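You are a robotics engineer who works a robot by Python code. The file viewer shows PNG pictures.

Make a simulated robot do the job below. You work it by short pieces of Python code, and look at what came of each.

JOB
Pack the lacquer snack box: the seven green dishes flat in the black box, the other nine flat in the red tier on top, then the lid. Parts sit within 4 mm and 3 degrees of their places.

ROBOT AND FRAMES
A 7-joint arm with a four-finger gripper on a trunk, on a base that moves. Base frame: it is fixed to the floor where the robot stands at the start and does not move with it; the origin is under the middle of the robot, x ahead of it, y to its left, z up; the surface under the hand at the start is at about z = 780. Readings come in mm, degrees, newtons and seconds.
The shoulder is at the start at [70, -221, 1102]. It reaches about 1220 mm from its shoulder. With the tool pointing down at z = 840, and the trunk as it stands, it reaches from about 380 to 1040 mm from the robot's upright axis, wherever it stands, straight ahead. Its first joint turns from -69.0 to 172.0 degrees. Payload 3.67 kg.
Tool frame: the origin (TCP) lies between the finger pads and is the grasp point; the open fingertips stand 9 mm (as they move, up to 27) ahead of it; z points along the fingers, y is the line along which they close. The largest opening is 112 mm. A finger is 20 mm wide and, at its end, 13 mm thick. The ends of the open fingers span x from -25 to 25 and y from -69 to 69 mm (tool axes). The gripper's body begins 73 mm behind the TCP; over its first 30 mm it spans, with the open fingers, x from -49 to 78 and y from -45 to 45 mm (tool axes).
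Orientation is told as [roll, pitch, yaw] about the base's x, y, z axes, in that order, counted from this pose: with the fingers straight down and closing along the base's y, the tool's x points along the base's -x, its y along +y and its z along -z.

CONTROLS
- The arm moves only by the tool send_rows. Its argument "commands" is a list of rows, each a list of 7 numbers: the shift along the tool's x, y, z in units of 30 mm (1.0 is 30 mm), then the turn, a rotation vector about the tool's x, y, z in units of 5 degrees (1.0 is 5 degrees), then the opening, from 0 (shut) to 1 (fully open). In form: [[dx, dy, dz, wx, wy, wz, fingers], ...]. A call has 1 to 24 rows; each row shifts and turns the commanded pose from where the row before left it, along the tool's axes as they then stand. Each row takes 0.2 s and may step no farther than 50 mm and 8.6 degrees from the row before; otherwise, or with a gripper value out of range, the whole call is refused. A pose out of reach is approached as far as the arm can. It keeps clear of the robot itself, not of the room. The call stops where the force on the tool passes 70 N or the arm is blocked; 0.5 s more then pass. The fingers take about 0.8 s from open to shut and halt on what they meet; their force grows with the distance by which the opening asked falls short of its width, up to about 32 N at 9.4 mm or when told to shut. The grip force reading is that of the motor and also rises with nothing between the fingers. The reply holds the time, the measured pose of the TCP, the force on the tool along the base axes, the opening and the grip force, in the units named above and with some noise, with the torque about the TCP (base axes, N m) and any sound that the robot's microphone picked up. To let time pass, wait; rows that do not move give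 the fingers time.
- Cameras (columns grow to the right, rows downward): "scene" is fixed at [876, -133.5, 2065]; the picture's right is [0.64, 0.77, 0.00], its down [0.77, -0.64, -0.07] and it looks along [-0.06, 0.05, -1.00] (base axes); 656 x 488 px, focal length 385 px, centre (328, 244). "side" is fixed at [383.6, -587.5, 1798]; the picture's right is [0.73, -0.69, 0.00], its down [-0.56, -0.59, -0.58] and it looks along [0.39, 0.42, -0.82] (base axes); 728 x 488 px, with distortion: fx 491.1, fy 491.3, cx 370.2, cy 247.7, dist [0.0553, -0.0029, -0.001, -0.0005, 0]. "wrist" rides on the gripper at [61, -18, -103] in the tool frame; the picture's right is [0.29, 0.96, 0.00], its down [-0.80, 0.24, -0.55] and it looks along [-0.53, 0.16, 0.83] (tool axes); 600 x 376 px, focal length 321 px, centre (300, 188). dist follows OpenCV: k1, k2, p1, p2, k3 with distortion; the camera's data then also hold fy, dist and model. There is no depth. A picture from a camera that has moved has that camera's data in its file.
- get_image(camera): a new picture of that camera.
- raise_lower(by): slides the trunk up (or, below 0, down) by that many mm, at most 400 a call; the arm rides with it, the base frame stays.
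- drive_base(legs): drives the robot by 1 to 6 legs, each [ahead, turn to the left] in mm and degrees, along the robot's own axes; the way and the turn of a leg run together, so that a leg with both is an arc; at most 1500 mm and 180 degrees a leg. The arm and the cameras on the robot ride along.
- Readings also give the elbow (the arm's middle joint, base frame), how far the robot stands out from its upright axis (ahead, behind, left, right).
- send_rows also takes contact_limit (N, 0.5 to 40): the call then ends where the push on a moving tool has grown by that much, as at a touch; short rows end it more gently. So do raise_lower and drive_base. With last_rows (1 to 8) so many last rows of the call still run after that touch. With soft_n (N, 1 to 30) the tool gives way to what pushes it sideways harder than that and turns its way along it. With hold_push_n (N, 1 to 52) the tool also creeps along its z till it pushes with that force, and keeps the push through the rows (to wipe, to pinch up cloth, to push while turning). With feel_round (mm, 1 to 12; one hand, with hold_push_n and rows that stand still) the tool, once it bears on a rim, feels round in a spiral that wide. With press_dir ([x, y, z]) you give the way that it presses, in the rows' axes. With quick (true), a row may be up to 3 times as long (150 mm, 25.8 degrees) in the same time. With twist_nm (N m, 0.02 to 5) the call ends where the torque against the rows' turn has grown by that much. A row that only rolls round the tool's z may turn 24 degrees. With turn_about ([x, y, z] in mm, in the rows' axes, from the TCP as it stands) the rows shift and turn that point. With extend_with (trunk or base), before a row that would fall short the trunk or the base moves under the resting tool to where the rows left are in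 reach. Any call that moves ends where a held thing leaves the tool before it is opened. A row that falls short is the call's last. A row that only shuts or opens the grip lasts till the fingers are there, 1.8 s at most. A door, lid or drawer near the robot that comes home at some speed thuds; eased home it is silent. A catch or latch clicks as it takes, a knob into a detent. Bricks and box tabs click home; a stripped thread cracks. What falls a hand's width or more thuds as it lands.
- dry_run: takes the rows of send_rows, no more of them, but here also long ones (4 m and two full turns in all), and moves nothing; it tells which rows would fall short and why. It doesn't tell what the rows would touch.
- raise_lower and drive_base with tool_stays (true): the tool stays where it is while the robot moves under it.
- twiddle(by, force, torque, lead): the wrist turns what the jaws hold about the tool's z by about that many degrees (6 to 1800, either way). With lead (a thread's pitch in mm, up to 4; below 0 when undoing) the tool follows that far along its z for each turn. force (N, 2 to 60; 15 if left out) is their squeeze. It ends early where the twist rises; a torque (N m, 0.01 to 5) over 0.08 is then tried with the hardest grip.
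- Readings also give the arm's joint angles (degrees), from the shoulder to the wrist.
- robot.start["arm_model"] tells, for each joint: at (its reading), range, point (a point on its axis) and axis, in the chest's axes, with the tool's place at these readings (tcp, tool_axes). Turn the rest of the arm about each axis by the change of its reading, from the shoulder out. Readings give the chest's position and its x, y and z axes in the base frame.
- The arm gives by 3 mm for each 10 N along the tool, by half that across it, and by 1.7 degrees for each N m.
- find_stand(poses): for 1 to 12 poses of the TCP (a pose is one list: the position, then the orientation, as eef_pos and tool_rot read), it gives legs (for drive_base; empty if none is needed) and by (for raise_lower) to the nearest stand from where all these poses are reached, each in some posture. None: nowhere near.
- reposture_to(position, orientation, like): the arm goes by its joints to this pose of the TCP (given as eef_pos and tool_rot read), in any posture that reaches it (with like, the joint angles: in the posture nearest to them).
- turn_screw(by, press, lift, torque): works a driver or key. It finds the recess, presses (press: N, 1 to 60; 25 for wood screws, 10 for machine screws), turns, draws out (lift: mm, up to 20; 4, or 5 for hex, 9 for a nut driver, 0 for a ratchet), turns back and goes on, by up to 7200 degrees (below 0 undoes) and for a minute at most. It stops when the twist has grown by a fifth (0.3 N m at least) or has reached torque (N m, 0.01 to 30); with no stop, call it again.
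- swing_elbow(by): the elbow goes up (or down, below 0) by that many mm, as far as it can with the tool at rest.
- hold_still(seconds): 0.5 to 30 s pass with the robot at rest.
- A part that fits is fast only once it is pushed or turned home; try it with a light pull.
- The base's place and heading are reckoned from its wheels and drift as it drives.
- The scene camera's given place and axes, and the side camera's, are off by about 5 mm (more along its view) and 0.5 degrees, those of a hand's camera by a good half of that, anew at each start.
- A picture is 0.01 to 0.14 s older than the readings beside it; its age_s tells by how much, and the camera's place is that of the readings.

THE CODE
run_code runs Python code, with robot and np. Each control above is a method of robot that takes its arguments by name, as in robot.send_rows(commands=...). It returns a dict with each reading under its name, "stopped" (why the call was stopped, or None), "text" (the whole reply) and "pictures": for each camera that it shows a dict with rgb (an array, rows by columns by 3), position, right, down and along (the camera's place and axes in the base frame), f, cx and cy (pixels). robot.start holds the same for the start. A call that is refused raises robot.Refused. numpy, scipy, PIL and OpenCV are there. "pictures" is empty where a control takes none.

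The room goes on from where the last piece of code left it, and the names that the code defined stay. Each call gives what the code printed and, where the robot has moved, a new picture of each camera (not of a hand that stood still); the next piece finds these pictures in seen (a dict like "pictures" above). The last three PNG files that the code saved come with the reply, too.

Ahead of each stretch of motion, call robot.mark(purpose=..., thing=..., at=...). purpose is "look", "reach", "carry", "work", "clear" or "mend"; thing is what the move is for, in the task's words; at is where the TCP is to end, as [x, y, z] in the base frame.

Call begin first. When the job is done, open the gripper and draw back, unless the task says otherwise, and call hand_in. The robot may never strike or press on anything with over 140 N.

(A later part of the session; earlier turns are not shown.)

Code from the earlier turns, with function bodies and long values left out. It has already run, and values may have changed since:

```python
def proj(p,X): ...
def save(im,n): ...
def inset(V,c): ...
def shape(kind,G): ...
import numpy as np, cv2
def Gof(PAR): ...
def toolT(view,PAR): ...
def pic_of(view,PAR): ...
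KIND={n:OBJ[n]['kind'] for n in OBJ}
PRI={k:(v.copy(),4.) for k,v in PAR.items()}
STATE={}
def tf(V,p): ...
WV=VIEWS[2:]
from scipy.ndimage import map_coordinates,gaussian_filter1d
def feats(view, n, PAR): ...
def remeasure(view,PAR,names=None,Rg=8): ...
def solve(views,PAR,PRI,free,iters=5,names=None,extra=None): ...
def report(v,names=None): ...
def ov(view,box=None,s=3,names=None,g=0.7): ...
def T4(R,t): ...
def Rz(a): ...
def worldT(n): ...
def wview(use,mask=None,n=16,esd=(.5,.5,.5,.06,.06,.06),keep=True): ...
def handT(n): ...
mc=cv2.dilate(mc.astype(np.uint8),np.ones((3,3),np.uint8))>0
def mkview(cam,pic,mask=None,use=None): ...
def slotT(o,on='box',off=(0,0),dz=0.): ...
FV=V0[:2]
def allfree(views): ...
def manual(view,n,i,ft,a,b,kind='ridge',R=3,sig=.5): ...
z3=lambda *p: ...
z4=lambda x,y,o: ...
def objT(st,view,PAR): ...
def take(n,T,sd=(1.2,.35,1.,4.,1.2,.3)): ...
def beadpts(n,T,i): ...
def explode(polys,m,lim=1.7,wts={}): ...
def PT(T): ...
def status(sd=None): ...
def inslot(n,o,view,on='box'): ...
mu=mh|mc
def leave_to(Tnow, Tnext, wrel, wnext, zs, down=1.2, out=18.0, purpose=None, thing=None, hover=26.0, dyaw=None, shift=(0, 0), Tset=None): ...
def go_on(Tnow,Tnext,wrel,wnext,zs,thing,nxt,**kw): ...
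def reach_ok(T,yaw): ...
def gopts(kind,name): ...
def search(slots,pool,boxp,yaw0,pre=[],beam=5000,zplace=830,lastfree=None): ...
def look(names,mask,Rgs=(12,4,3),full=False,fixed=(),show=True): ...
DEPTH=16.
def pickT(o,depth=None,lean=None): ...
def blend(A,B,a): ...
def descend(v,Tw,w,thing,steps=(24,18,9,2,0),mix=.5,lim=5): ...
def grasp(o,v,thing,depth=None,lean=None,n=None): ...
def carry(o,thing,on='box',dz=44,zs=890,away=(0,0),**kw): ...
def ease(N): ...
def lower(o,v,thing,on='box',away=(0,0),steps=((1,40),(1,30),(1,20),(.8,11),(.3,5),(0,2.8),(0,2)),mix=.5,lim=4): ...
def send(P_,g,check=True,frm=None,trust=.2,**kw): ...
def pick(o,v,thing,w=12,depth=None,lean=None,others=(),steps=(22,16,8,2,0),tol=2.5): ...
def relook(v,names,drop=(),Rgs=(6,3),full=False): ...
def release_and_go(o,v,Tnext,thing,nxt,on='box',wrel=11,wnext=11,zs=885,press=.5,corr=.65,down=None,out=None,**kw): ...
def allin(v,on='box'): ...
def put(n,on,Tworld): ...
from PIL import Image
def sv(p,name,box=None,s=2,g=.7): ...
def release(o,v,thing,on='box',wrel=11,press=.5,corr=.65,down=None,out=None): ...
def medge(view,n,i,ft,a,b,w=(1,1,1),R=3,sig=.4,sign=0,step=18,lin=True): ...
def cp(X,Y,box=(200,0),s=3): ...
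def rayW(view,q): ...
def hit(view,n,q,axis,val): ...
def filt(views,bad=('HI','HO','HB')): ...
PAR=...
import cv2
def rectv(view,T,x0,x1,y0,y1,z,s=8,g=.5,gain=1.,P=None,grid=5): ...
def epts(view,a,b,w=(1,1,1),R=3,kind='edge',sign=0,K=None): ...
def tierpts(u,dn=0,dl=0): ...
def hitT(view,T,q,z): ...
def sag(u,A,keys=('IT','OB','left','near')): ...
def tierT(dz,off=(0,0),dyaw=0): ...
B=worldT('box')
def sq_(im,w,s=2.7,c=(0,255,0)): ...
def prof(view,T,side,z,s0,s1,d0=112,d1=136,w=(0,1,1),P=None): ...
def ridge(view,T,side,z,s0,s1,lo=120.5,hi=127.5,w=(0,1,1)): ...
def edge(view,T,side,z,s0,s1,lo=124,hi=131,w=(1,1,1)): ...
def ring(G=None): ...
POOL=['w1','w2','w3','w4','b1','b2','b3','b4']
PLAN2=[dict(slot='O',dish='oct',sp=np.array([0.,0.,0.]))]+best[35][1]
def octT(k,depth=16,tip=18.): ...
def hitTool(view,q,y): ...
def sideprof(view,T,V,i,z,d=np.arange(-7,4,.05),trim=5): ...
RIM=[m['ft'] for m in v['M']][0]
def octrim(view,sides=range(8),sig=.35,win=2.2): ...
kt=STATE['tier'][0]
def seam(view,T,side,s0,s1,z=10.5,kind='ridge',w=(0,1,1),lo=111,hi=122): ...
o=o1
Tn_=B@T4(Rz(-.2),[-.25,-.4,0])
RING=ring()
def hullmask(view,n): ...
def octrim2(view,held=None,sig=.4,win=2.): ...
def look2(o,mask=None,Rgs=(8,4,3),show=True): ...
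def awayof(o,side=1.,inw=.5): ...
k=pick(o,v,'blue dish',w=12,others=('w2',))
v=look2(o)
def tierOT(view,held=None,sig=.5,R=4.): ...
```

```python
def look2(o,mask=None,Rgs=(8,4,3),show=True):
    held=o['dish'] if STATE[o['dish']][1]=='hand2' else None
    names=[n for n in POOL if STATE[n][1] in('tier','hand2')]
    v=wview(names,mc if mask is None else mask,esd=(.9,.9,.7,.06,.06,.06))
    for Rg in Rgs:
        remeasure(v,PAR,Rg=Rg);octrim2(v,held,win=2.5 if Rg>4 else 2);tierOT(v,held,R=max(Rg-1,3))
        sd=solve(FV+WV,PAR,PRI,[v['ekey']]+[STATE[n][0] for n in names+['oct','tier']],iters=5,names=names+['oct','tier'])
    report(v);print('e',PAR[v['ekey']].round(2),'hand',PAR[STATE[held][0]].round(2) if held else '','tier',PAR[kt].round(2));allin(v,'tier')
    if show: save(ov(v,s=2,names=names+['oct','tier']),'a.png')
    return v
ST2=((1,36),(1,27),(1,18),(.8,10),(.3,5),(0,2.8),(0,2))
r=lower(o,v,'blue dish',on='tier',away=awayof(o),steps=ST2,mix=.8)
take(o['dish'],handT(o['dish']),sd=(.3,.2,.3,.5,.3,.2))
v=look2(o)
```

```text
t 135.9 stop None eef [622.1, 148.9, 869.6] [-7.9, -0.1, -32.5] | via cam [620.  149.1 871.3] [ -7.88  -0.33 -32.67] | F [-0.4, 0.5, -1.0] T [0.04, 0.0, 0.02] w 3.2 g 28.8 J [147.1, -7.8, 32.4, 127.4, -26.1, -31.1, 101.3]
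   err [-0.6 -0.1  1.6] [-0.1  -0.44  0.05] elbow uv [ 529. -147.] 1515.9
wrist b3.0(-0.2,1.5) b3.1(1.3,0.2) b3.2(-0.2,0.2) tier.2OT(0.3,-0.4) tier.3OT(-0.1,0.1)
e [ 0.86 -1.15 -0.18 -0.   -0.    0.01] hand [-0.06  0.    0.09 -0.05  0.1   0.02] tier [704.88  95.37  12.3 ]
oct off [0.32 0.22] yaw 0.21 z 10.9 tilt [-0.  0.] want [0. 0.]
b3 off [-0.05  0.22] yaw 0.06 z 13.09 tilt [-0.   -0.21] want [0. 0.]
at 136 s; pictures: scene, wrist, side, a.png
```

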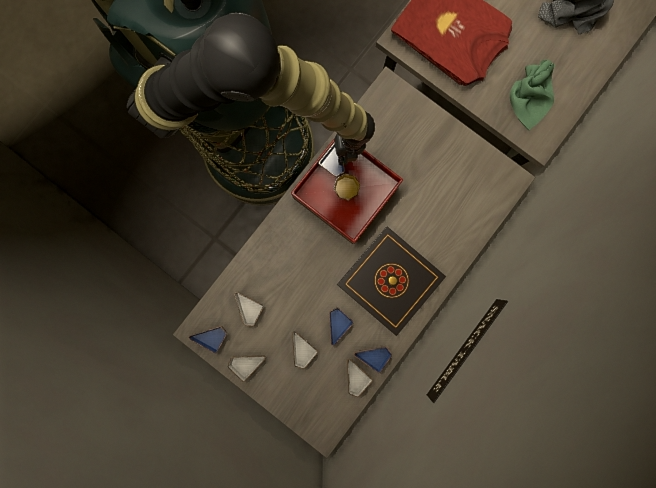

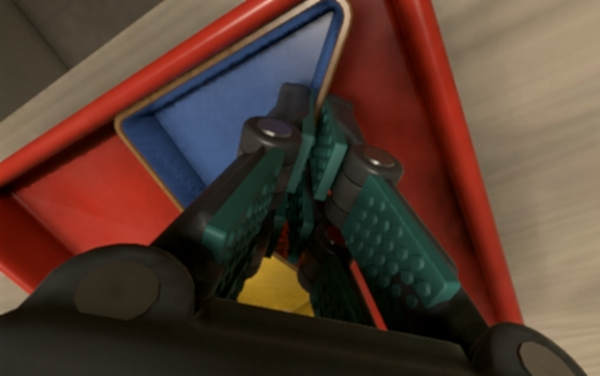

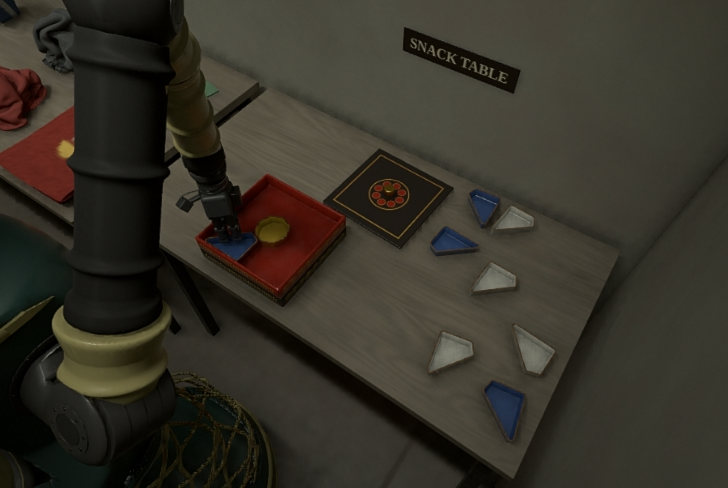

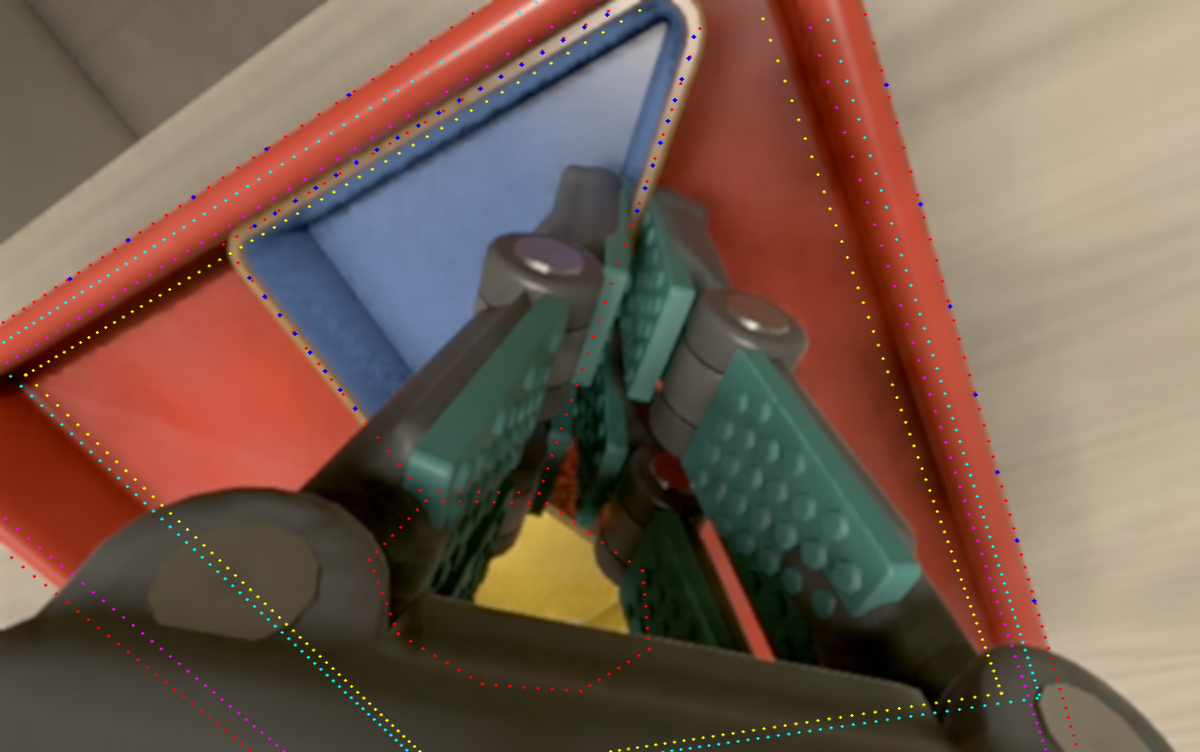

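```python
COL=dict(w='white dish',b='blue dish')
def near(n,r=170): 
    p=PAR[STATE[n][0]][:2];return [m for m in POOL if m!=n and STATE[m][1]=='table' and np.linalg.norm(PAR[STATE[m][0]][:2]-p)<r]
def next_dish(j,v,depth=None,**kw):
    global o
    on=PLAN2[j];r=release_and_go(o,v,pickT(on,depth),COL[o['dish'][0]],COL[on['dish'][0]],on='tier',zs=912,ndn=4,**kw)
    if r['stopped']: return None
    o=on;v=look([o['dish']]+near(o['dish']),mu);save(ov(v,s=2),'a.png');return v
v=next_dish(2,v,wrel=11,wnext=12)
```

```text
shift [ 0. -0.] turn 0 down 2.69
t 137.3 stop None eef [623.2, 151.3, 886.5] [-7.8, -0.2, -32.6] | via cam [621.7 150.6 886. ] [ -7.71  -0.24 -32.71] | F [-0.2, 0.0, -0.4] T [0.03, 0.0, 0.01] w 10.7 g 0.0 J [148.2, -6.1, 33.6, 127.1, -26.6, -33.5, 101.9]
   err [-0.6 -0.5 -0. ] [ 0.11 -0.37  0.01] elbow uv [ 524. -159.] 1526.1
rows 20
t 142.4 stop None eef [1171.0, -291.8, 844.2] [8.2, 0.0, -38.5] | via cam [1168.8 -292.9  845. ] [  8.23  -0.01 -38.61] | F [0.0, -0.2, 0.4] T [0.02, 0.0, 0.02] w 10.7 g 0.0 J [118.5, 35.9, 19.7, 64.1, -33.6, -54.3, 47.2]
   err [ 1.1  1.4 -0.8] [-0.22  0.16 -0.18] elbow uv [ 623. -530.] 1275.6
wrist w1.1(0.2,1.6) w1.2(0.7,-0.1) b1.1(0.1,0.1) b1.1OB(1.6,0.8) b1.2(0.1,-0.1)
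e [-0.28 -0.28 -0.27 -0.02  0.   -0.01] {'w1': ([1194.43, -270.75, 97.54], [0.23, 0.16, 0.2]), 'b1': ([1180.05, -184.41, -74.95], [0.43, 0.19, 0.19])}
at 142 s; pictures: scene, wrist, side, a.png
```

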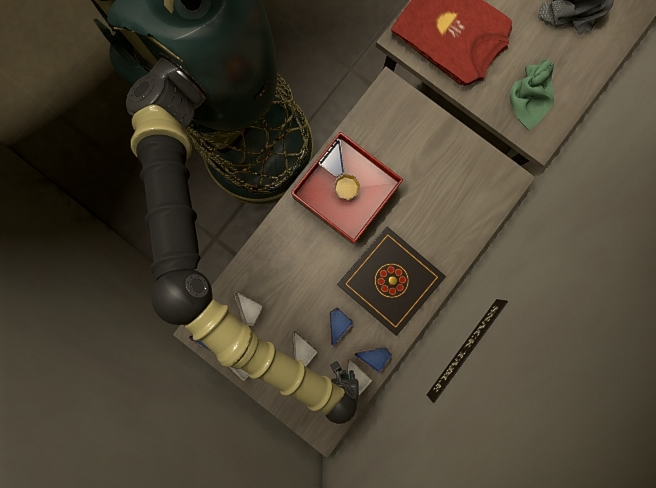

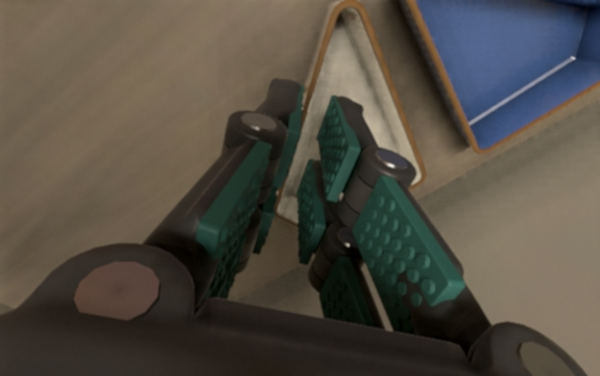

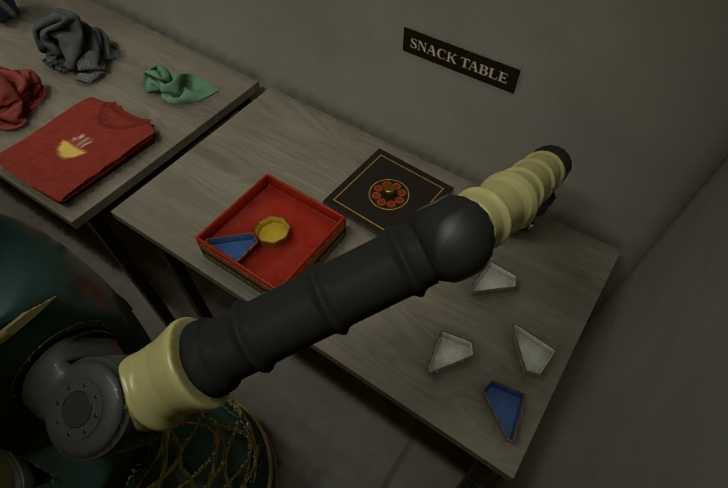

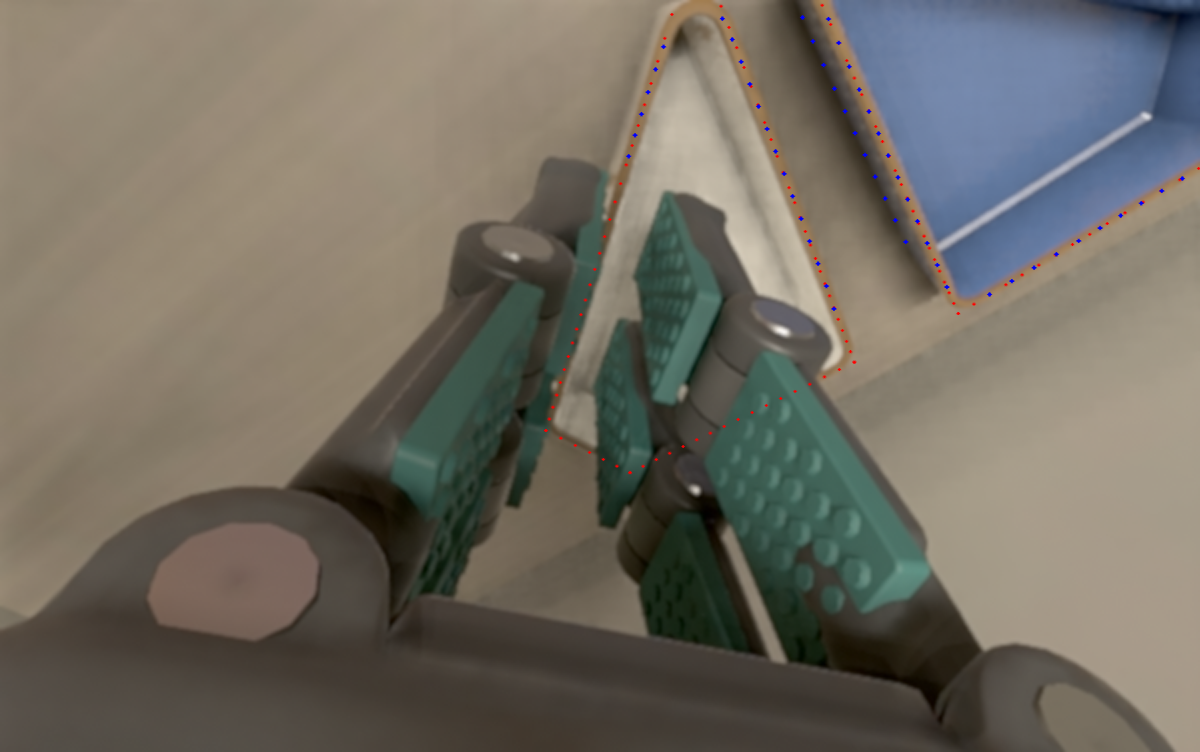

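```python
def pick_carry(v,w=11,depth=None,dz=42,**kw):
    th=COL[o['dish'][0]];k=pick(o,v,th,w=w,depth=depth,others=near(o['dish']),**kw)
    if not k: print('NO GRIP');return None
    r=carry(o,th,on='tier',dz=dz,zs=922+(DEPTH-(depth or DEPTH)),away=awayof(o),nup=5);print('away',awayof(o).round(2))
    return None if r['stopped'] else look2(o)
v=pick_carry(v)
```

```text
t 143.9 stop None eef [1172.4, -292.2, 818.0] [8.7, 0.2, -37.5] | via cam [1171.6 -292.8  818.3] [  8.7    0.12 -37.5 ] | F [0.1, 0.6, 0.5] T [-0.01, -0.01, -0.04] w 10.7 g 0.0 J [116.1, 36.0, 20.2, 63.3, -33.1, -52.8, 45.4]
   err [ 0.2 -1.  -0.1] [ 0.13  0.05 -0.12] elbow uv [ 632. -531.] 1259.8
wrist w1.1(-0.2,1.0) w1.2(0.8,-0.2) b1.1(0.1,0.1) b1.1OB(1.8,0.9) b1.2(0.2,-0.1)
e [-0.23 -0.23  0.2  -0.01  0.   -0.01] {'w1': ([1194.47, -270.71, 97.64], [0.13, 0.08, 0.12]), 'b1': ([1180.04, -184.41, -74.92], [0.14, 0.08, 0.12])}
left over [0.61 1.44 0.85]
t 144.4 stop None eef [1172.0, -292.1, 818.2] [8.7, 0.2, -37.5] | via cam [1171.3 -292.8  818.5] [  8.69   0.17 -37.51] | F [0.2, 0.6, -1.0] T [0.01, 0.03, -0.02] w 3.1 g 29.0 J [116.2, 36.1, 20.2, 63.4, -33.1, -52.8, 45.4]
   > mean force: [-0.05, 0.24, 0.4]
rows 19
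t 149.3 stop None eef [654.0, 13.0, 908.1] [8.4, 0.0, 57.3] | via cam [653.5  12.3 907.5] [ 8.37  0.04 57.29] | F [-0.2, -0.1, -0.4] T [-0.02, -0.01, -0.03] w 3.1 g 28.8 J [142.5, 31.0, 33.5, 136.0, -57.7, -43.2, 21.7]
   err [ 0.9 -0.9 -1.5] [-0.1  -0.09 -0.01] elbow uv [ 533. -487.] 1445.6
away [ 0.5 -1. ]
wrist w1.0(-0.0) w1.1(-2.1,1.7) w1.2(1.5,0.6) b3.1(0.2,-0.3) tier.3OT(0.1,0.2)
e [-0.51 -0.11  0.13  0.    0.    0.01] hand [-0.65  1.18 -1.45  5.23  1.24  0.53] tier [704.9   95.37  12.28]
oct off [0.3  0.23] yaw 0.22 z 10.9 tilt [-0.  0.] want [0. 0.]
b3 off [-1.13  0.21] yaw -0.13 z 10.9 tilt [-0.  0.] want [0. 0.]
w1 off [ 1.43 -2.34] yaw -0.21 z 50.6 tilt [-4.74 -2.82] want [0. 0.]
at 149 s; pictures: scene, wrist, side, a.png
```

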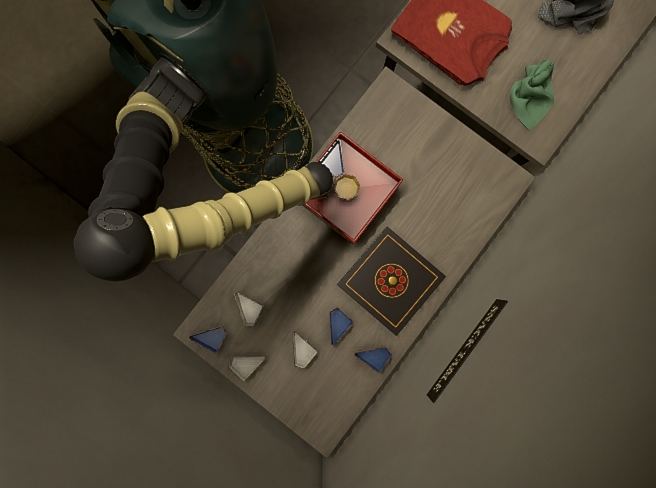

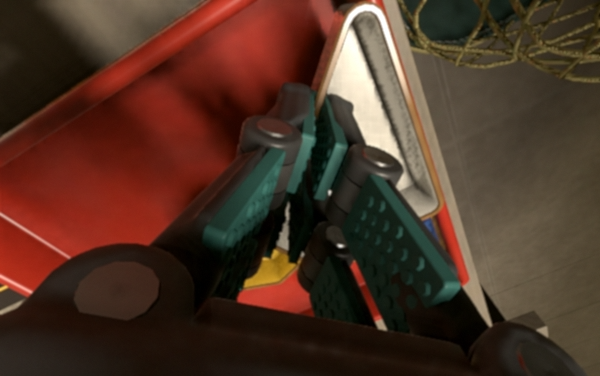

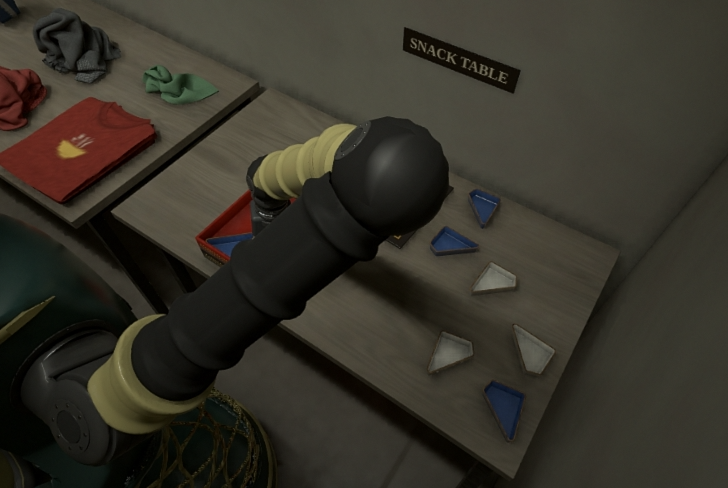

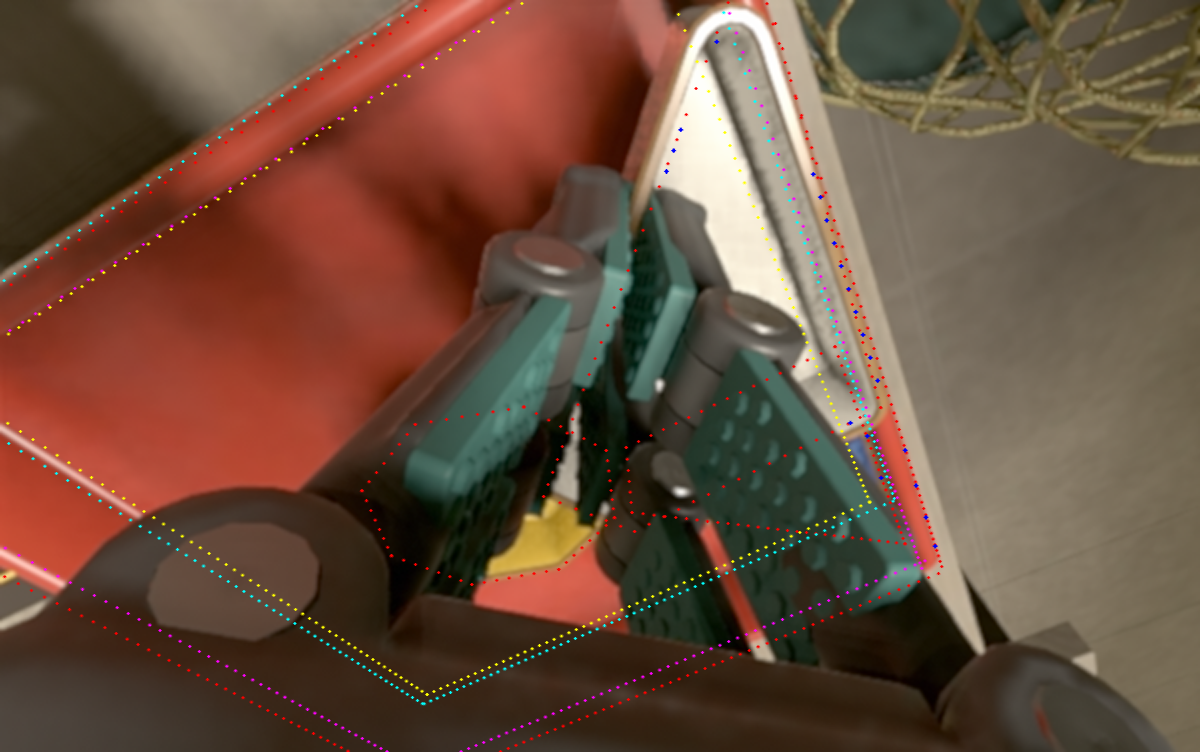

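```python
kh=STATE['w1'][0];PAR[kh][:]=0;kb=STATE['b3'][0];PAR[kb][:]=PRI[kb][0]
v['M']=[m for m in v['M'] if m['n'] not in('w1','b3')]
save(ov(v,box=(260,0,480,280),s=4,names=['w1']),'a.png')
Tn=T4(*toolT(v,PAR))@handT('w1')
Image.fromarray(rectv(v,Tn,-60,45,-55,85,Gof(PAR)['H']-1.7,s=7,g=.8,grid=10)).save('b.png');print(shape('qA',Gof(PAR)).round(1))
```

```text
[[-40.9 -42.6]
 [ 33.4 -42.6]
 [ 33.4  75.2]
 [-53.6 -11.8]]
at 149 s; pictures: a.png, b.png
```

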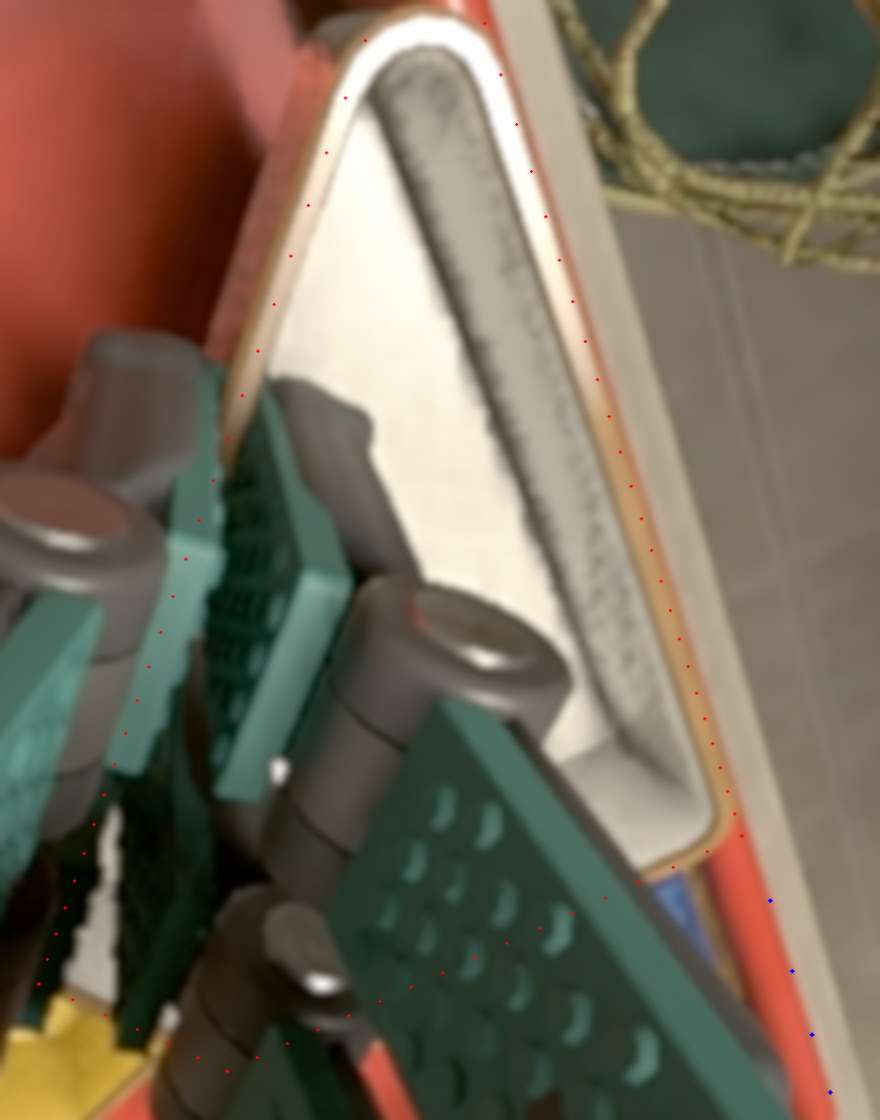

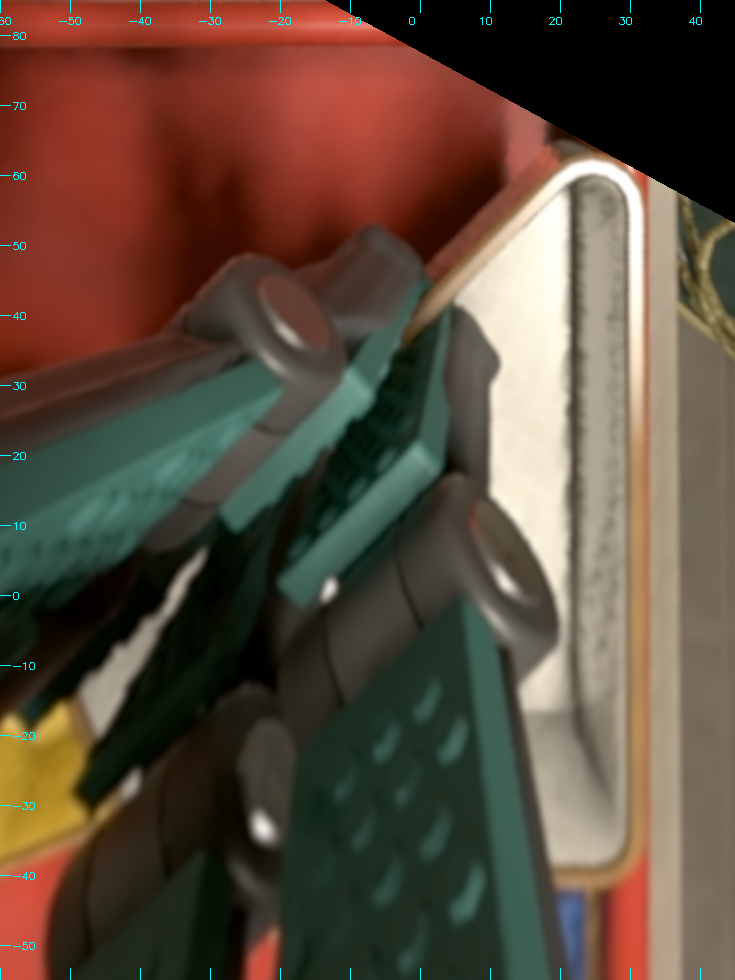

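```python
def bandrim(view,n,held=None,sig=.4,win=2.5,seg=14,minq=.35,dbg=False):
    G=Gof(PAR);V=shape(KIND[n],G);To=T4(*objT(view['state'][n],view,PAR));z=G['H']-1.7;p_=pic_of(view,PAR);bad=view['mask']
    if held and held!=n: bad=bad|hullmask(view,held)
    view['M']=[m for m in view.get('M',[]) if m['n']!=n];N=len(V)
    ang=[np.arccos(np.clip(((V[i-1]-V[i])@(V[(i+1)%N]-V[i]))/np.linalg.norm(V[i-1]-V[i])/np.linalg.norm(V[(i+1)%N]-V[i]),-1,1)) for i in range(N)]
    intier=view['state'][n][1] in('tier','hand2') and view['state']['tier'][1]=='onbox';Tt=np.linalg.inv(T4(*objT(view['state']['tier'],view,PAR)));C=(Tt@np.r_[p_['position'],1])[:3]
    for i in range(N):
        a,b=V[i],V[(i+1)%N];L=np.linalg.norm(b-a);e=(b-a)/L;nn=np.array([e[1],-e[0]]);pts=[];t0,t1=8/np.tan(ang[i]/2)+1,L-8/np.tan(ang[(i+1)%N]/2)-1
        ss_=np.linspace(t0,t1,max(1,int(round((t1-t0)/seg)))+1)
        for s0,s1 in zip(ss_[:-1],ss_[1:]):
            Pw=np.array([np.r_[a+e*s+nn*d,z] for s in(s0,(s0+s1)/2,s1) for d in(-5,1.5)])@To[:3,:3].T+To[:3,3]
            if ((Pw-p_['position'])@np.array(p_['along'])).min()<30: continue
            q=proj(p_,Pw)
            if (q<2).any() or (q[:,0]>597).any() or (q[:,1]>373).any() or bad[q[:,1].astype(int),q[:,0].astype(int)].any(): continue
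            if intier:
                Pl=Pw@Tt[:3,:3].T+Tt[:3,3];Pl[1::2]-=(Pl[1::2]-Pl[::2])*1.5/6.5
                if Pl[0,2]<G['Hr'] and np.abs(Pl[:,:2]).max()<135:
                    X=Pl+(C-Pl)*((G['Hr']-1-Pl[:,2])/(C[2]-Pl[:,2]))[:,None]
                    if np.abs(X[:,:2]).max()>G['W']/2-G['tb']+.8: continue
            d,p=sideprof(view,To,np.array([a+e*s0,a+e*s1]),0,z,d=np.arange(-8,5,.05),trim=0)
            g=np.linalg.norm(np.gradient(gaussian_filter1d(p,3,axis=0,mode='nearest'),axis=0),axis=1);best=(-1,)
            pk=[j for j in range(1,len(g)-1) if g[j]>=g[j-1] and g[j]>g[j+1]]
            for j in pk:
                for k in pk:
                    w=d[k]-d[j];c=(d[k]+d[j])/2
                    if 2.0<w<3.9 and abs(c+1.7)<win:
                        sc=np.sqrt(g[j]*g[k])*np.exp(-.5*((w-2.9)/.8)**2)*np.exp(-.5*((c+1.7)/(win*.8))**2)
                        if sc>best[0]: best=(sc,c,w)
            if dbg: print(n,i,round(s0),np.round(best,2))
            if best[0]>minq: pts.append(np.r_[a+e*(s0+s1)/2+nn*best[1],z])
        if pts: view['M'].append(dict(n=n,i=i,ft=RIM,q=proj(p_,np.array(pts)@To[:3,:3].T+To[:3,3]),off=0,sig=sig*np.sqrt((len(pts)+2)/2.5),man=True))
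bandrim(v,'w1','w1',dbg=True);bandrim(v,'b3','w1',dbg=True);report(v)
for u in WV[-7:-1]:
    n=[m['n'] for m in u['M'] if m['n'] in POOL][0];print('---',n);report(u,names=[n]);uu=dict(u);uu['M']=[];bandrim(uu,n,n if u['state'][n][1]=='hand2' else None);report(uu)
```

```text
w1 1 9 [ 2.83 -2.25  3.5 ]
w1 1 24 [ 2.98 -2.3   3.5 ]
w1 1 39 [ 3.06 -1.9   2.6 ]
w1 1 53 [ 3.88 -1.93  2.65]
w1 1 68 [ 7.53 -2.05  2.8 ]
w1 1 83 [10.02 -2.08  2.85]
w1 2 20 [ 5.55 -2.03  2.25]
wrist tier.3OT(0.1,0.2) w1.1(1.2,1.2) w1.2(0.9)
--- b3
wrist b3.0(0.0,1.7) b3.1(0.3,0.2) b3.2(0.2,0.1)
wrist b3.0(5.3,-0.1) b3.1(0.1,-0.0) b3.2(0.6,0.6)
--- b3
wrist b3.0(-0.5,0.4) b3.1(0.5,0.2) b3.2(0.0,-0.2)
wrist b3.0(-0.3) b3.1(0.4,-0.0) b3.2(0.9,0.9)
--- b3
wrist b3.0(-0.3,1.6) b3.1(0.6,0.2) b3.2(-0.1,-0.1)
wrist b3.0(7.3) b3.1(-0.6,-0.3) b3.2(0.3,0.4)
--- b3
wrist b3.0(-0.2,1.5) b3.1(1.3,0.2) b3.2(-0.2,0.2)
wrist b3.0(7.3) b3.1(-1.5,-1.2) b3.2(0.0,0.1)
--- w1
wrist w1.1(0.4,1.4) w1.2(0.8,-0.1)
wrist w1.1(0.4,1.6) w1.2(0.5)
--- w1
wrist w1.1(-0.2,1.0) w1.2(0.8,-0.2)
wrist w1.1(0.4,1.4) w1.2(0.6)
at 149 s; pictures: none, as the robot has not moved
```

```python
v['M']=[m for m in v['M'] if m['n'] not in('w1',)]
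Tt=worldT('tier');print('cam',(np.linalg.inv(Tt)@np.r_[pic_of(v,PAR)['position'],1]).round(1))
sd=solve(FV+WV,PAR,PRI,[v['ekey']],iters=5,names=['tier']);print(PAR[v['ekey']].round(2));allin(v,'tier')
def rect_ov(v,z,box=(-135,135,-135,135),s=4,names=(),g=.6):
    Tt=T4(*objT(v['state']['tier'],v,PAR));im=rectv(v,Tt,*box,z,s=s,g=g,grid=10);Ti=np.linalg.inv(Tt);G=Gof(PAR)
    for n in names:
        if n=='tier': Ps=[shape('tier',G),inset(shape('tier',G),G['tb'])]
        else:
            D=Ti@T4(*objT(v['state'][n],v,PAR));V=shape(KIND[n],G);Ps=[V@D[:2,:2].T+D[:2,3]]
        for V in Ps:
            for i in range(len(V)):
                a,b=V[i],V[(i+1)%len(V)]
                for t in np.arange(0,1,2.5/np.linalg.norm(b-a)):
                    q=a+(b-a)*t;cv2.circle(im,(int(round((q[0]-box[0])*s-.5)),int(round((box[3]-q[1])*s-.5))),1,(0,255,0) if n!='tier' else (0,255,255),-1)
    return im
G=Gof(PAR)
Image.fromarray(rect_ov(v,G['Hr']-1.5,box=(-135,135,-140,135),names=['tier'])).save('a.png')
Image.fromarray(rect_ov(v,G['flr']+G['H']-1.7,box=(-60,60,-60,70),s=7,names=['oct','b3'])).save('b.png')
```

```text
cam [ -87.3 -134.3  185.5    1. ]
[-0.6  -0.13  0.1   0.    0.    0.01]
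oct off [0.3  0.23] yaw 0.22 z 10.9 tilt [-0.  0.] want [0. 0.]
b3 off [-0.08  0.21] yaw 0.07 z 10.9 tilt [-0.  0.] want [0. 0.]
w1 off [ 0.57 -2.12] yaw 0.01 z 51.46 tilt [-0.12 -0.06] want [0. 0.]
at 149 s; pictures: a.png, b.png
```

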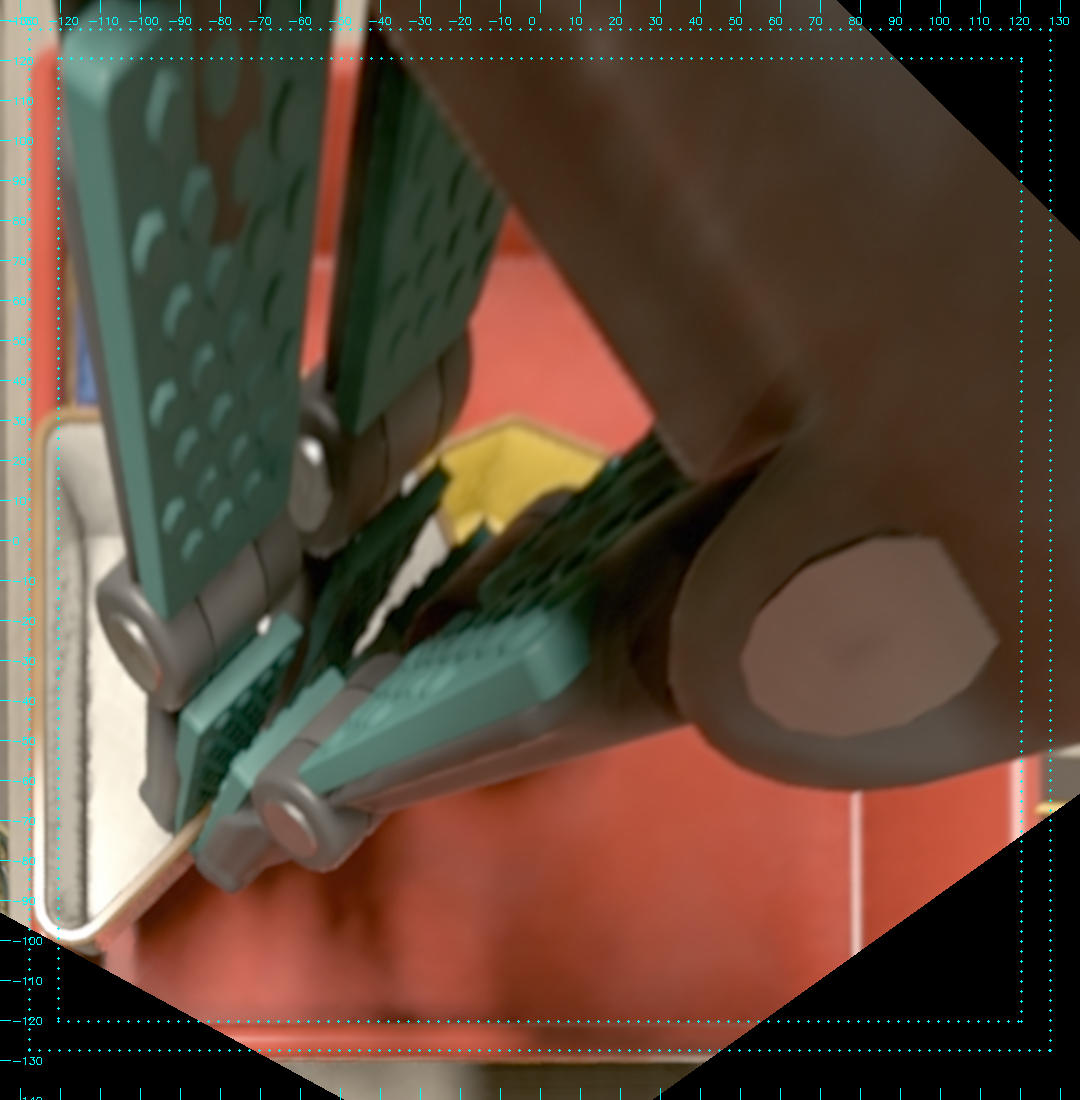

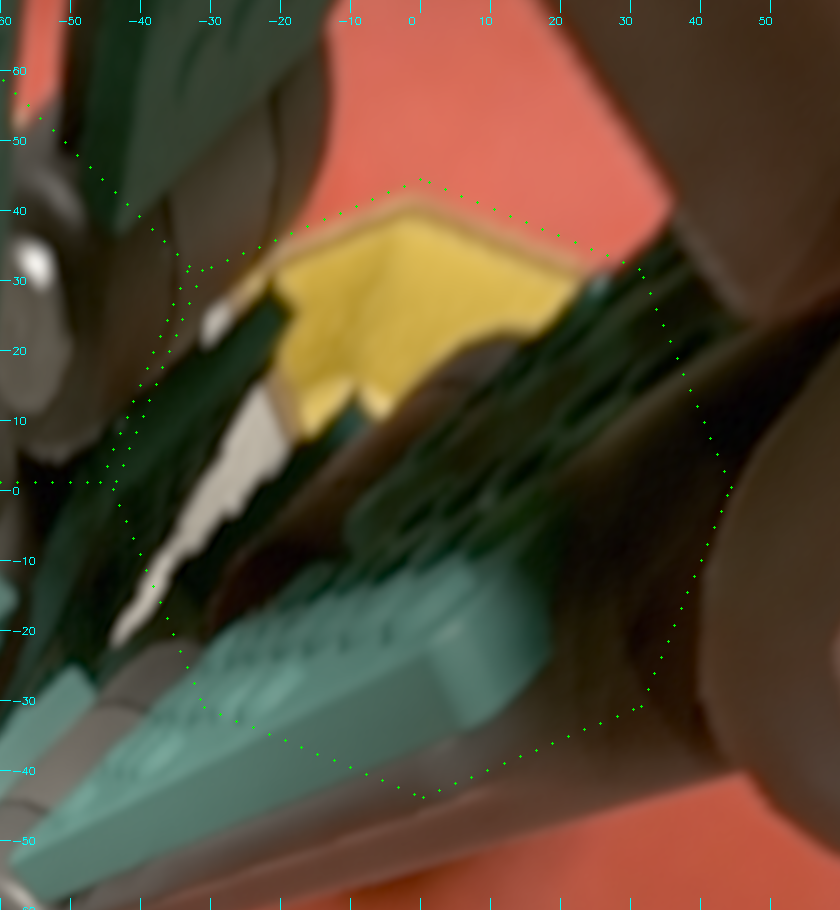

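```python
def toimg(v,pts,z):
    Tt=T4(*objT(v['state']['tier'],v,PAR));return proj(pic_of(v,PAR),np.c_[np.array(pts,float),np.full(len(pts),z)]@Tt[:3,:3].T+Tt[:3,3])
z=G['Hr']-1.5
a,b=toimg(v,[(124.8,-55),(124.8,-63)],z);medge(v,'tier',1,'OT',a,b,w=(1,-1,0),R=2.5,sig=.6)
a,b=toimg(v,[(-60,-120.5),(60,-120.5)],z);medge(v,'tier',0,'IT',a,b,w=(1,0,0),R=2.5,sig=.7)
report(v)
TV=[u for u in WV if u['state']['tier'][1]=='onbox' and u['state']['oct'][1]=='tier' and any(m['n']=='tier' for m in u['M'])]
for u in WV:
    if u['state']['tier'][1]=='onbox' and u['state']['oct'][1]=='hand2' and np.linalg.norm(u['tt'][:2]-[705,95])<20: tierOT(u,'oct',R=6);TV.append(u)
PRI['g_Hr']=(np.array([43.5]),1.5)
sd=solve(TV,PAR,PRI,['g_Hr',kt]+[u['ekey'] for u in TV],iters=6,names=['tier'])
print(PAR['g_Hr'],sd['g_Hr'],PAR[kt].round(2))
for u in TV: report(u,names=['tier']);print('   ',PAR[u['ekey']].round(2),u['tt'].round())
allin(v,'tier')
```

```text
wrist tier.3OT(0.0,0.1) tier.1OT(3.7,3.6) tier.0IT(-2.4,-0.6)
[43.17566306] [0.43793753] [704.79  95.48  12.31]
wrist tier.0OT(-0.1,0.2) tier.2OT(0.2,-0.4) tier.3OT(-0.3,0.1)
    [ 1.21 -0.71 -0.12 -0.01 -0.01  0.  ] [623. 147. 910.]
wrist tier.2OT(0.3,-0.4) tier.3OT(-0.1,0.1)
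    [ 0.97 -1.24 -0.2  -0.   -0.    0.01] [621. 149. 870.]
wrist tier.3OT(0.0,0.1) tier.1OT(0.2,0.1) tier.0IT(-1.1,0.4)
    [-0.31  0.32  0.47  0.01 -0.01  0.01] [654.  13. 908.]
wrist tier.2OT(-0.0)
    [ 0.01 -0.03 -0.03 -0.    0.   -0.  ] [704.  95. 893.]
wrist 
    [0. 0. 0. 0. 0. 0.] [704.  96. 858.]
oct off [0.39 0.09] yaw 0.2 z 10.9 tilt [-0.  0.] want [0. 0.]
b3 off [0.03 0.11] yaw 0.05 z 10.9 tilt [-0.  0.] want [0. 0.]
w1 off [ 1.02 -1.85] yaw -0.01 z 51.83 tilt [-0.12 -0.07] want [0. 0.]
at 149 s; pictures: none, as the robot has not moved
```

```python
PRI['g_Hr']=(PAR['g_Hr'].copy(),.5)
def robust_dish(view,n,held,Rg):
    # keep only rim points on which the gold finder and the band finder agree with the present model
    pass
def look2(o,mask=None,Rgs=(6,3),show=True,handfix=True):
    held=o['dish'] if STATE[o['dish']][1]=='hand2' else None
    names=[n for n in POOL if STATE[n][1] in('tier','hand2')]
    v=wview(names,mc if mask is None else mask,esd=(.9,.9,.6,.06,.06,.06))
    for Rg in Rgs:
        remeasure(v,PAR,Rg=Rg);octrim2(v,held,win=2.5 if Rg>4 else 2);tierOT(v,held,R=max(Rg-1,3))
        Mh=[m for m in v['M'] if m['n']==held];v['M']=[m for m in v['M'] if m['n']!=held and (m['n'] not in POOL or m['ft']==RIM)]
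        sd=solve(FV+WV,PAR,PRI,[v['ekey']]+[STATE[n][0] for n in names+['oct','tier'] if n!=held],iters=5,names=[n for n in names+['oct','tier'] if n!=held])
    report(v)
    if held: u=dict(v);u['M']=Mh;print('held:',end=' ');report(u);v['Mh']=Mh
    print('e',PAR[v['ekey']].round(2),'tier',PAR[kt].round(2));allin(v,'tier')
    if show: save(ov(v,s=2,names=names+['oct','tier']),'a.png')
    return v
r=lower(o,v,COL[o['dish'][0]],on='tier',away=awayof(o),steps=ST2,mix=.8)
v=look2(o)
```

```text
t 151.4 stop None eef [650.7, 14.4, 871.0] [8.8, -0.1, 57.3] | via cam [651.   13.6 871.2] [ 8.9  -0.06 57.25] | F [-0.5, 0.1, -0.7] T [-0.01, -0.05, -0.01] w 3.1 g 28.4 J [139.4, 28.4, 31.1, 136.1, -61.1, -38.2, 23.6]
   err [-0.9 -0.8  1.3] [ 0.2   0.25 -0.06] elbow uv [ 556. -466.] 1435.2
wrist b3.1(0.2,0.1) tier.3OT(0.1,-0.1)
held: wrist w1.0(-1.6) w1.1(1.1,2.7)
e [ 0.72  0.15 -0.1   0.   -0.    0.  ] tier [704.79  95.48  12.3 ]
oct off [0.39 0.09] yaw 0.2 z 10.9 tilt [-0.  0.] want [0. 0.]
b3 off [-0.65  0.1 ] yaw -0.23 z 10.9 tilt [-0.  0.] want [0. 0.]
w1 off [-0.74  0.02] yaw -0.05 z 14.85 tilt [0.33 0.24] want [0. 0.]
at 151 s; pictures: scene, wrist, side, a.png
```

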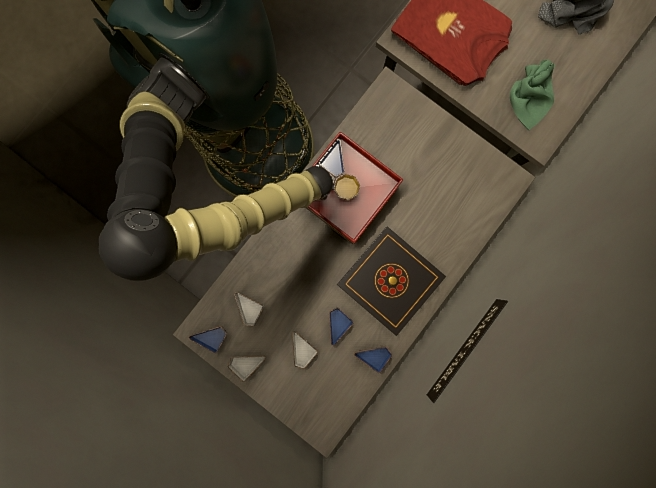

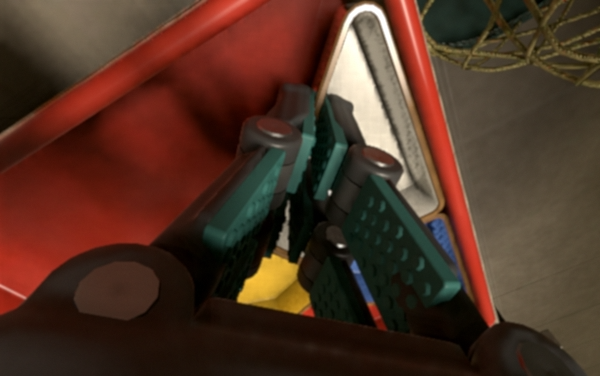

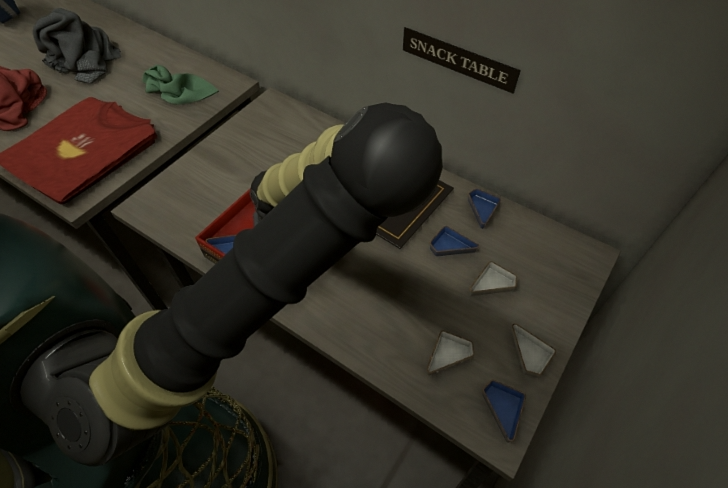

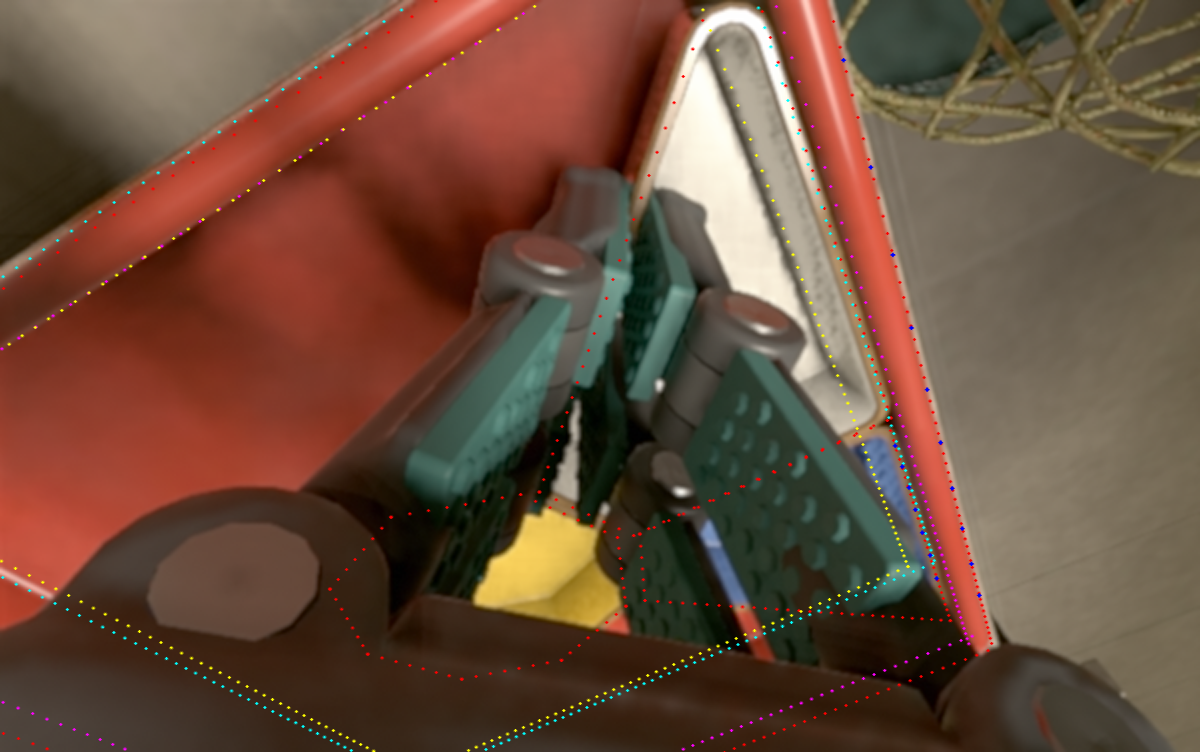

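```python
v=next_dish(3,v,wrel=11,wnext=11,corr=.45)
```

```text
shift [0.33 0.06] turn 0 down 4.45
t 152.8 stop None eef [653.8, 12.7, 886.5] [8.8, -0.1, 57.4] | via cam [654.9  12.1 886.6] [ 8.86 -0.13 57.22] | F [0.0, -0.4, 0.0] T [0.03, -0.02, 0.02] w 11.0 g 0.0 J [140.7, 29.7, 32.1, 135.8, -59.3, -40.5, 22.1]
   err [-0.1 -0.7  1.2] [ 0.2   0.12 -0.08] elbow uv [ 544. -477.] 1439.0
rows 14
t 156.6 stop None eef [845.7, -383.8, 845.3] [8.5, 0.1, 113.6] | via cam [ 846.5 -384.3  847.2] [  8.46   0.17 113.54] | F [1.2, 0.5, 0.1] T [-0.01, 0.0, 0.0] w 11.0 g 0.0 J [148.8, 68.4, 13.5, 110.7, -76.3, -74.1, -74.8]
   err [-0.  -0.3  0.8] [-0.14 -0.1  -0.11] elbow uv [ 366. -720.] 1253.8
wrist w4.0(0.6) w4.2(-0.4,1.5) w4.3(-0.0,-0.6)
e [-0.84  0.75  0.85 -0.01  0.01 -0.01] {'w4': ([802.42, -399.12, 113.36], [0.43, 0.37, 0.21]), 'b4': ([796.01, -551.92, -68.16], [0.45, 0.46, 0.73])}
at 157 s; pictures: scene, wrist, side, a.png
```

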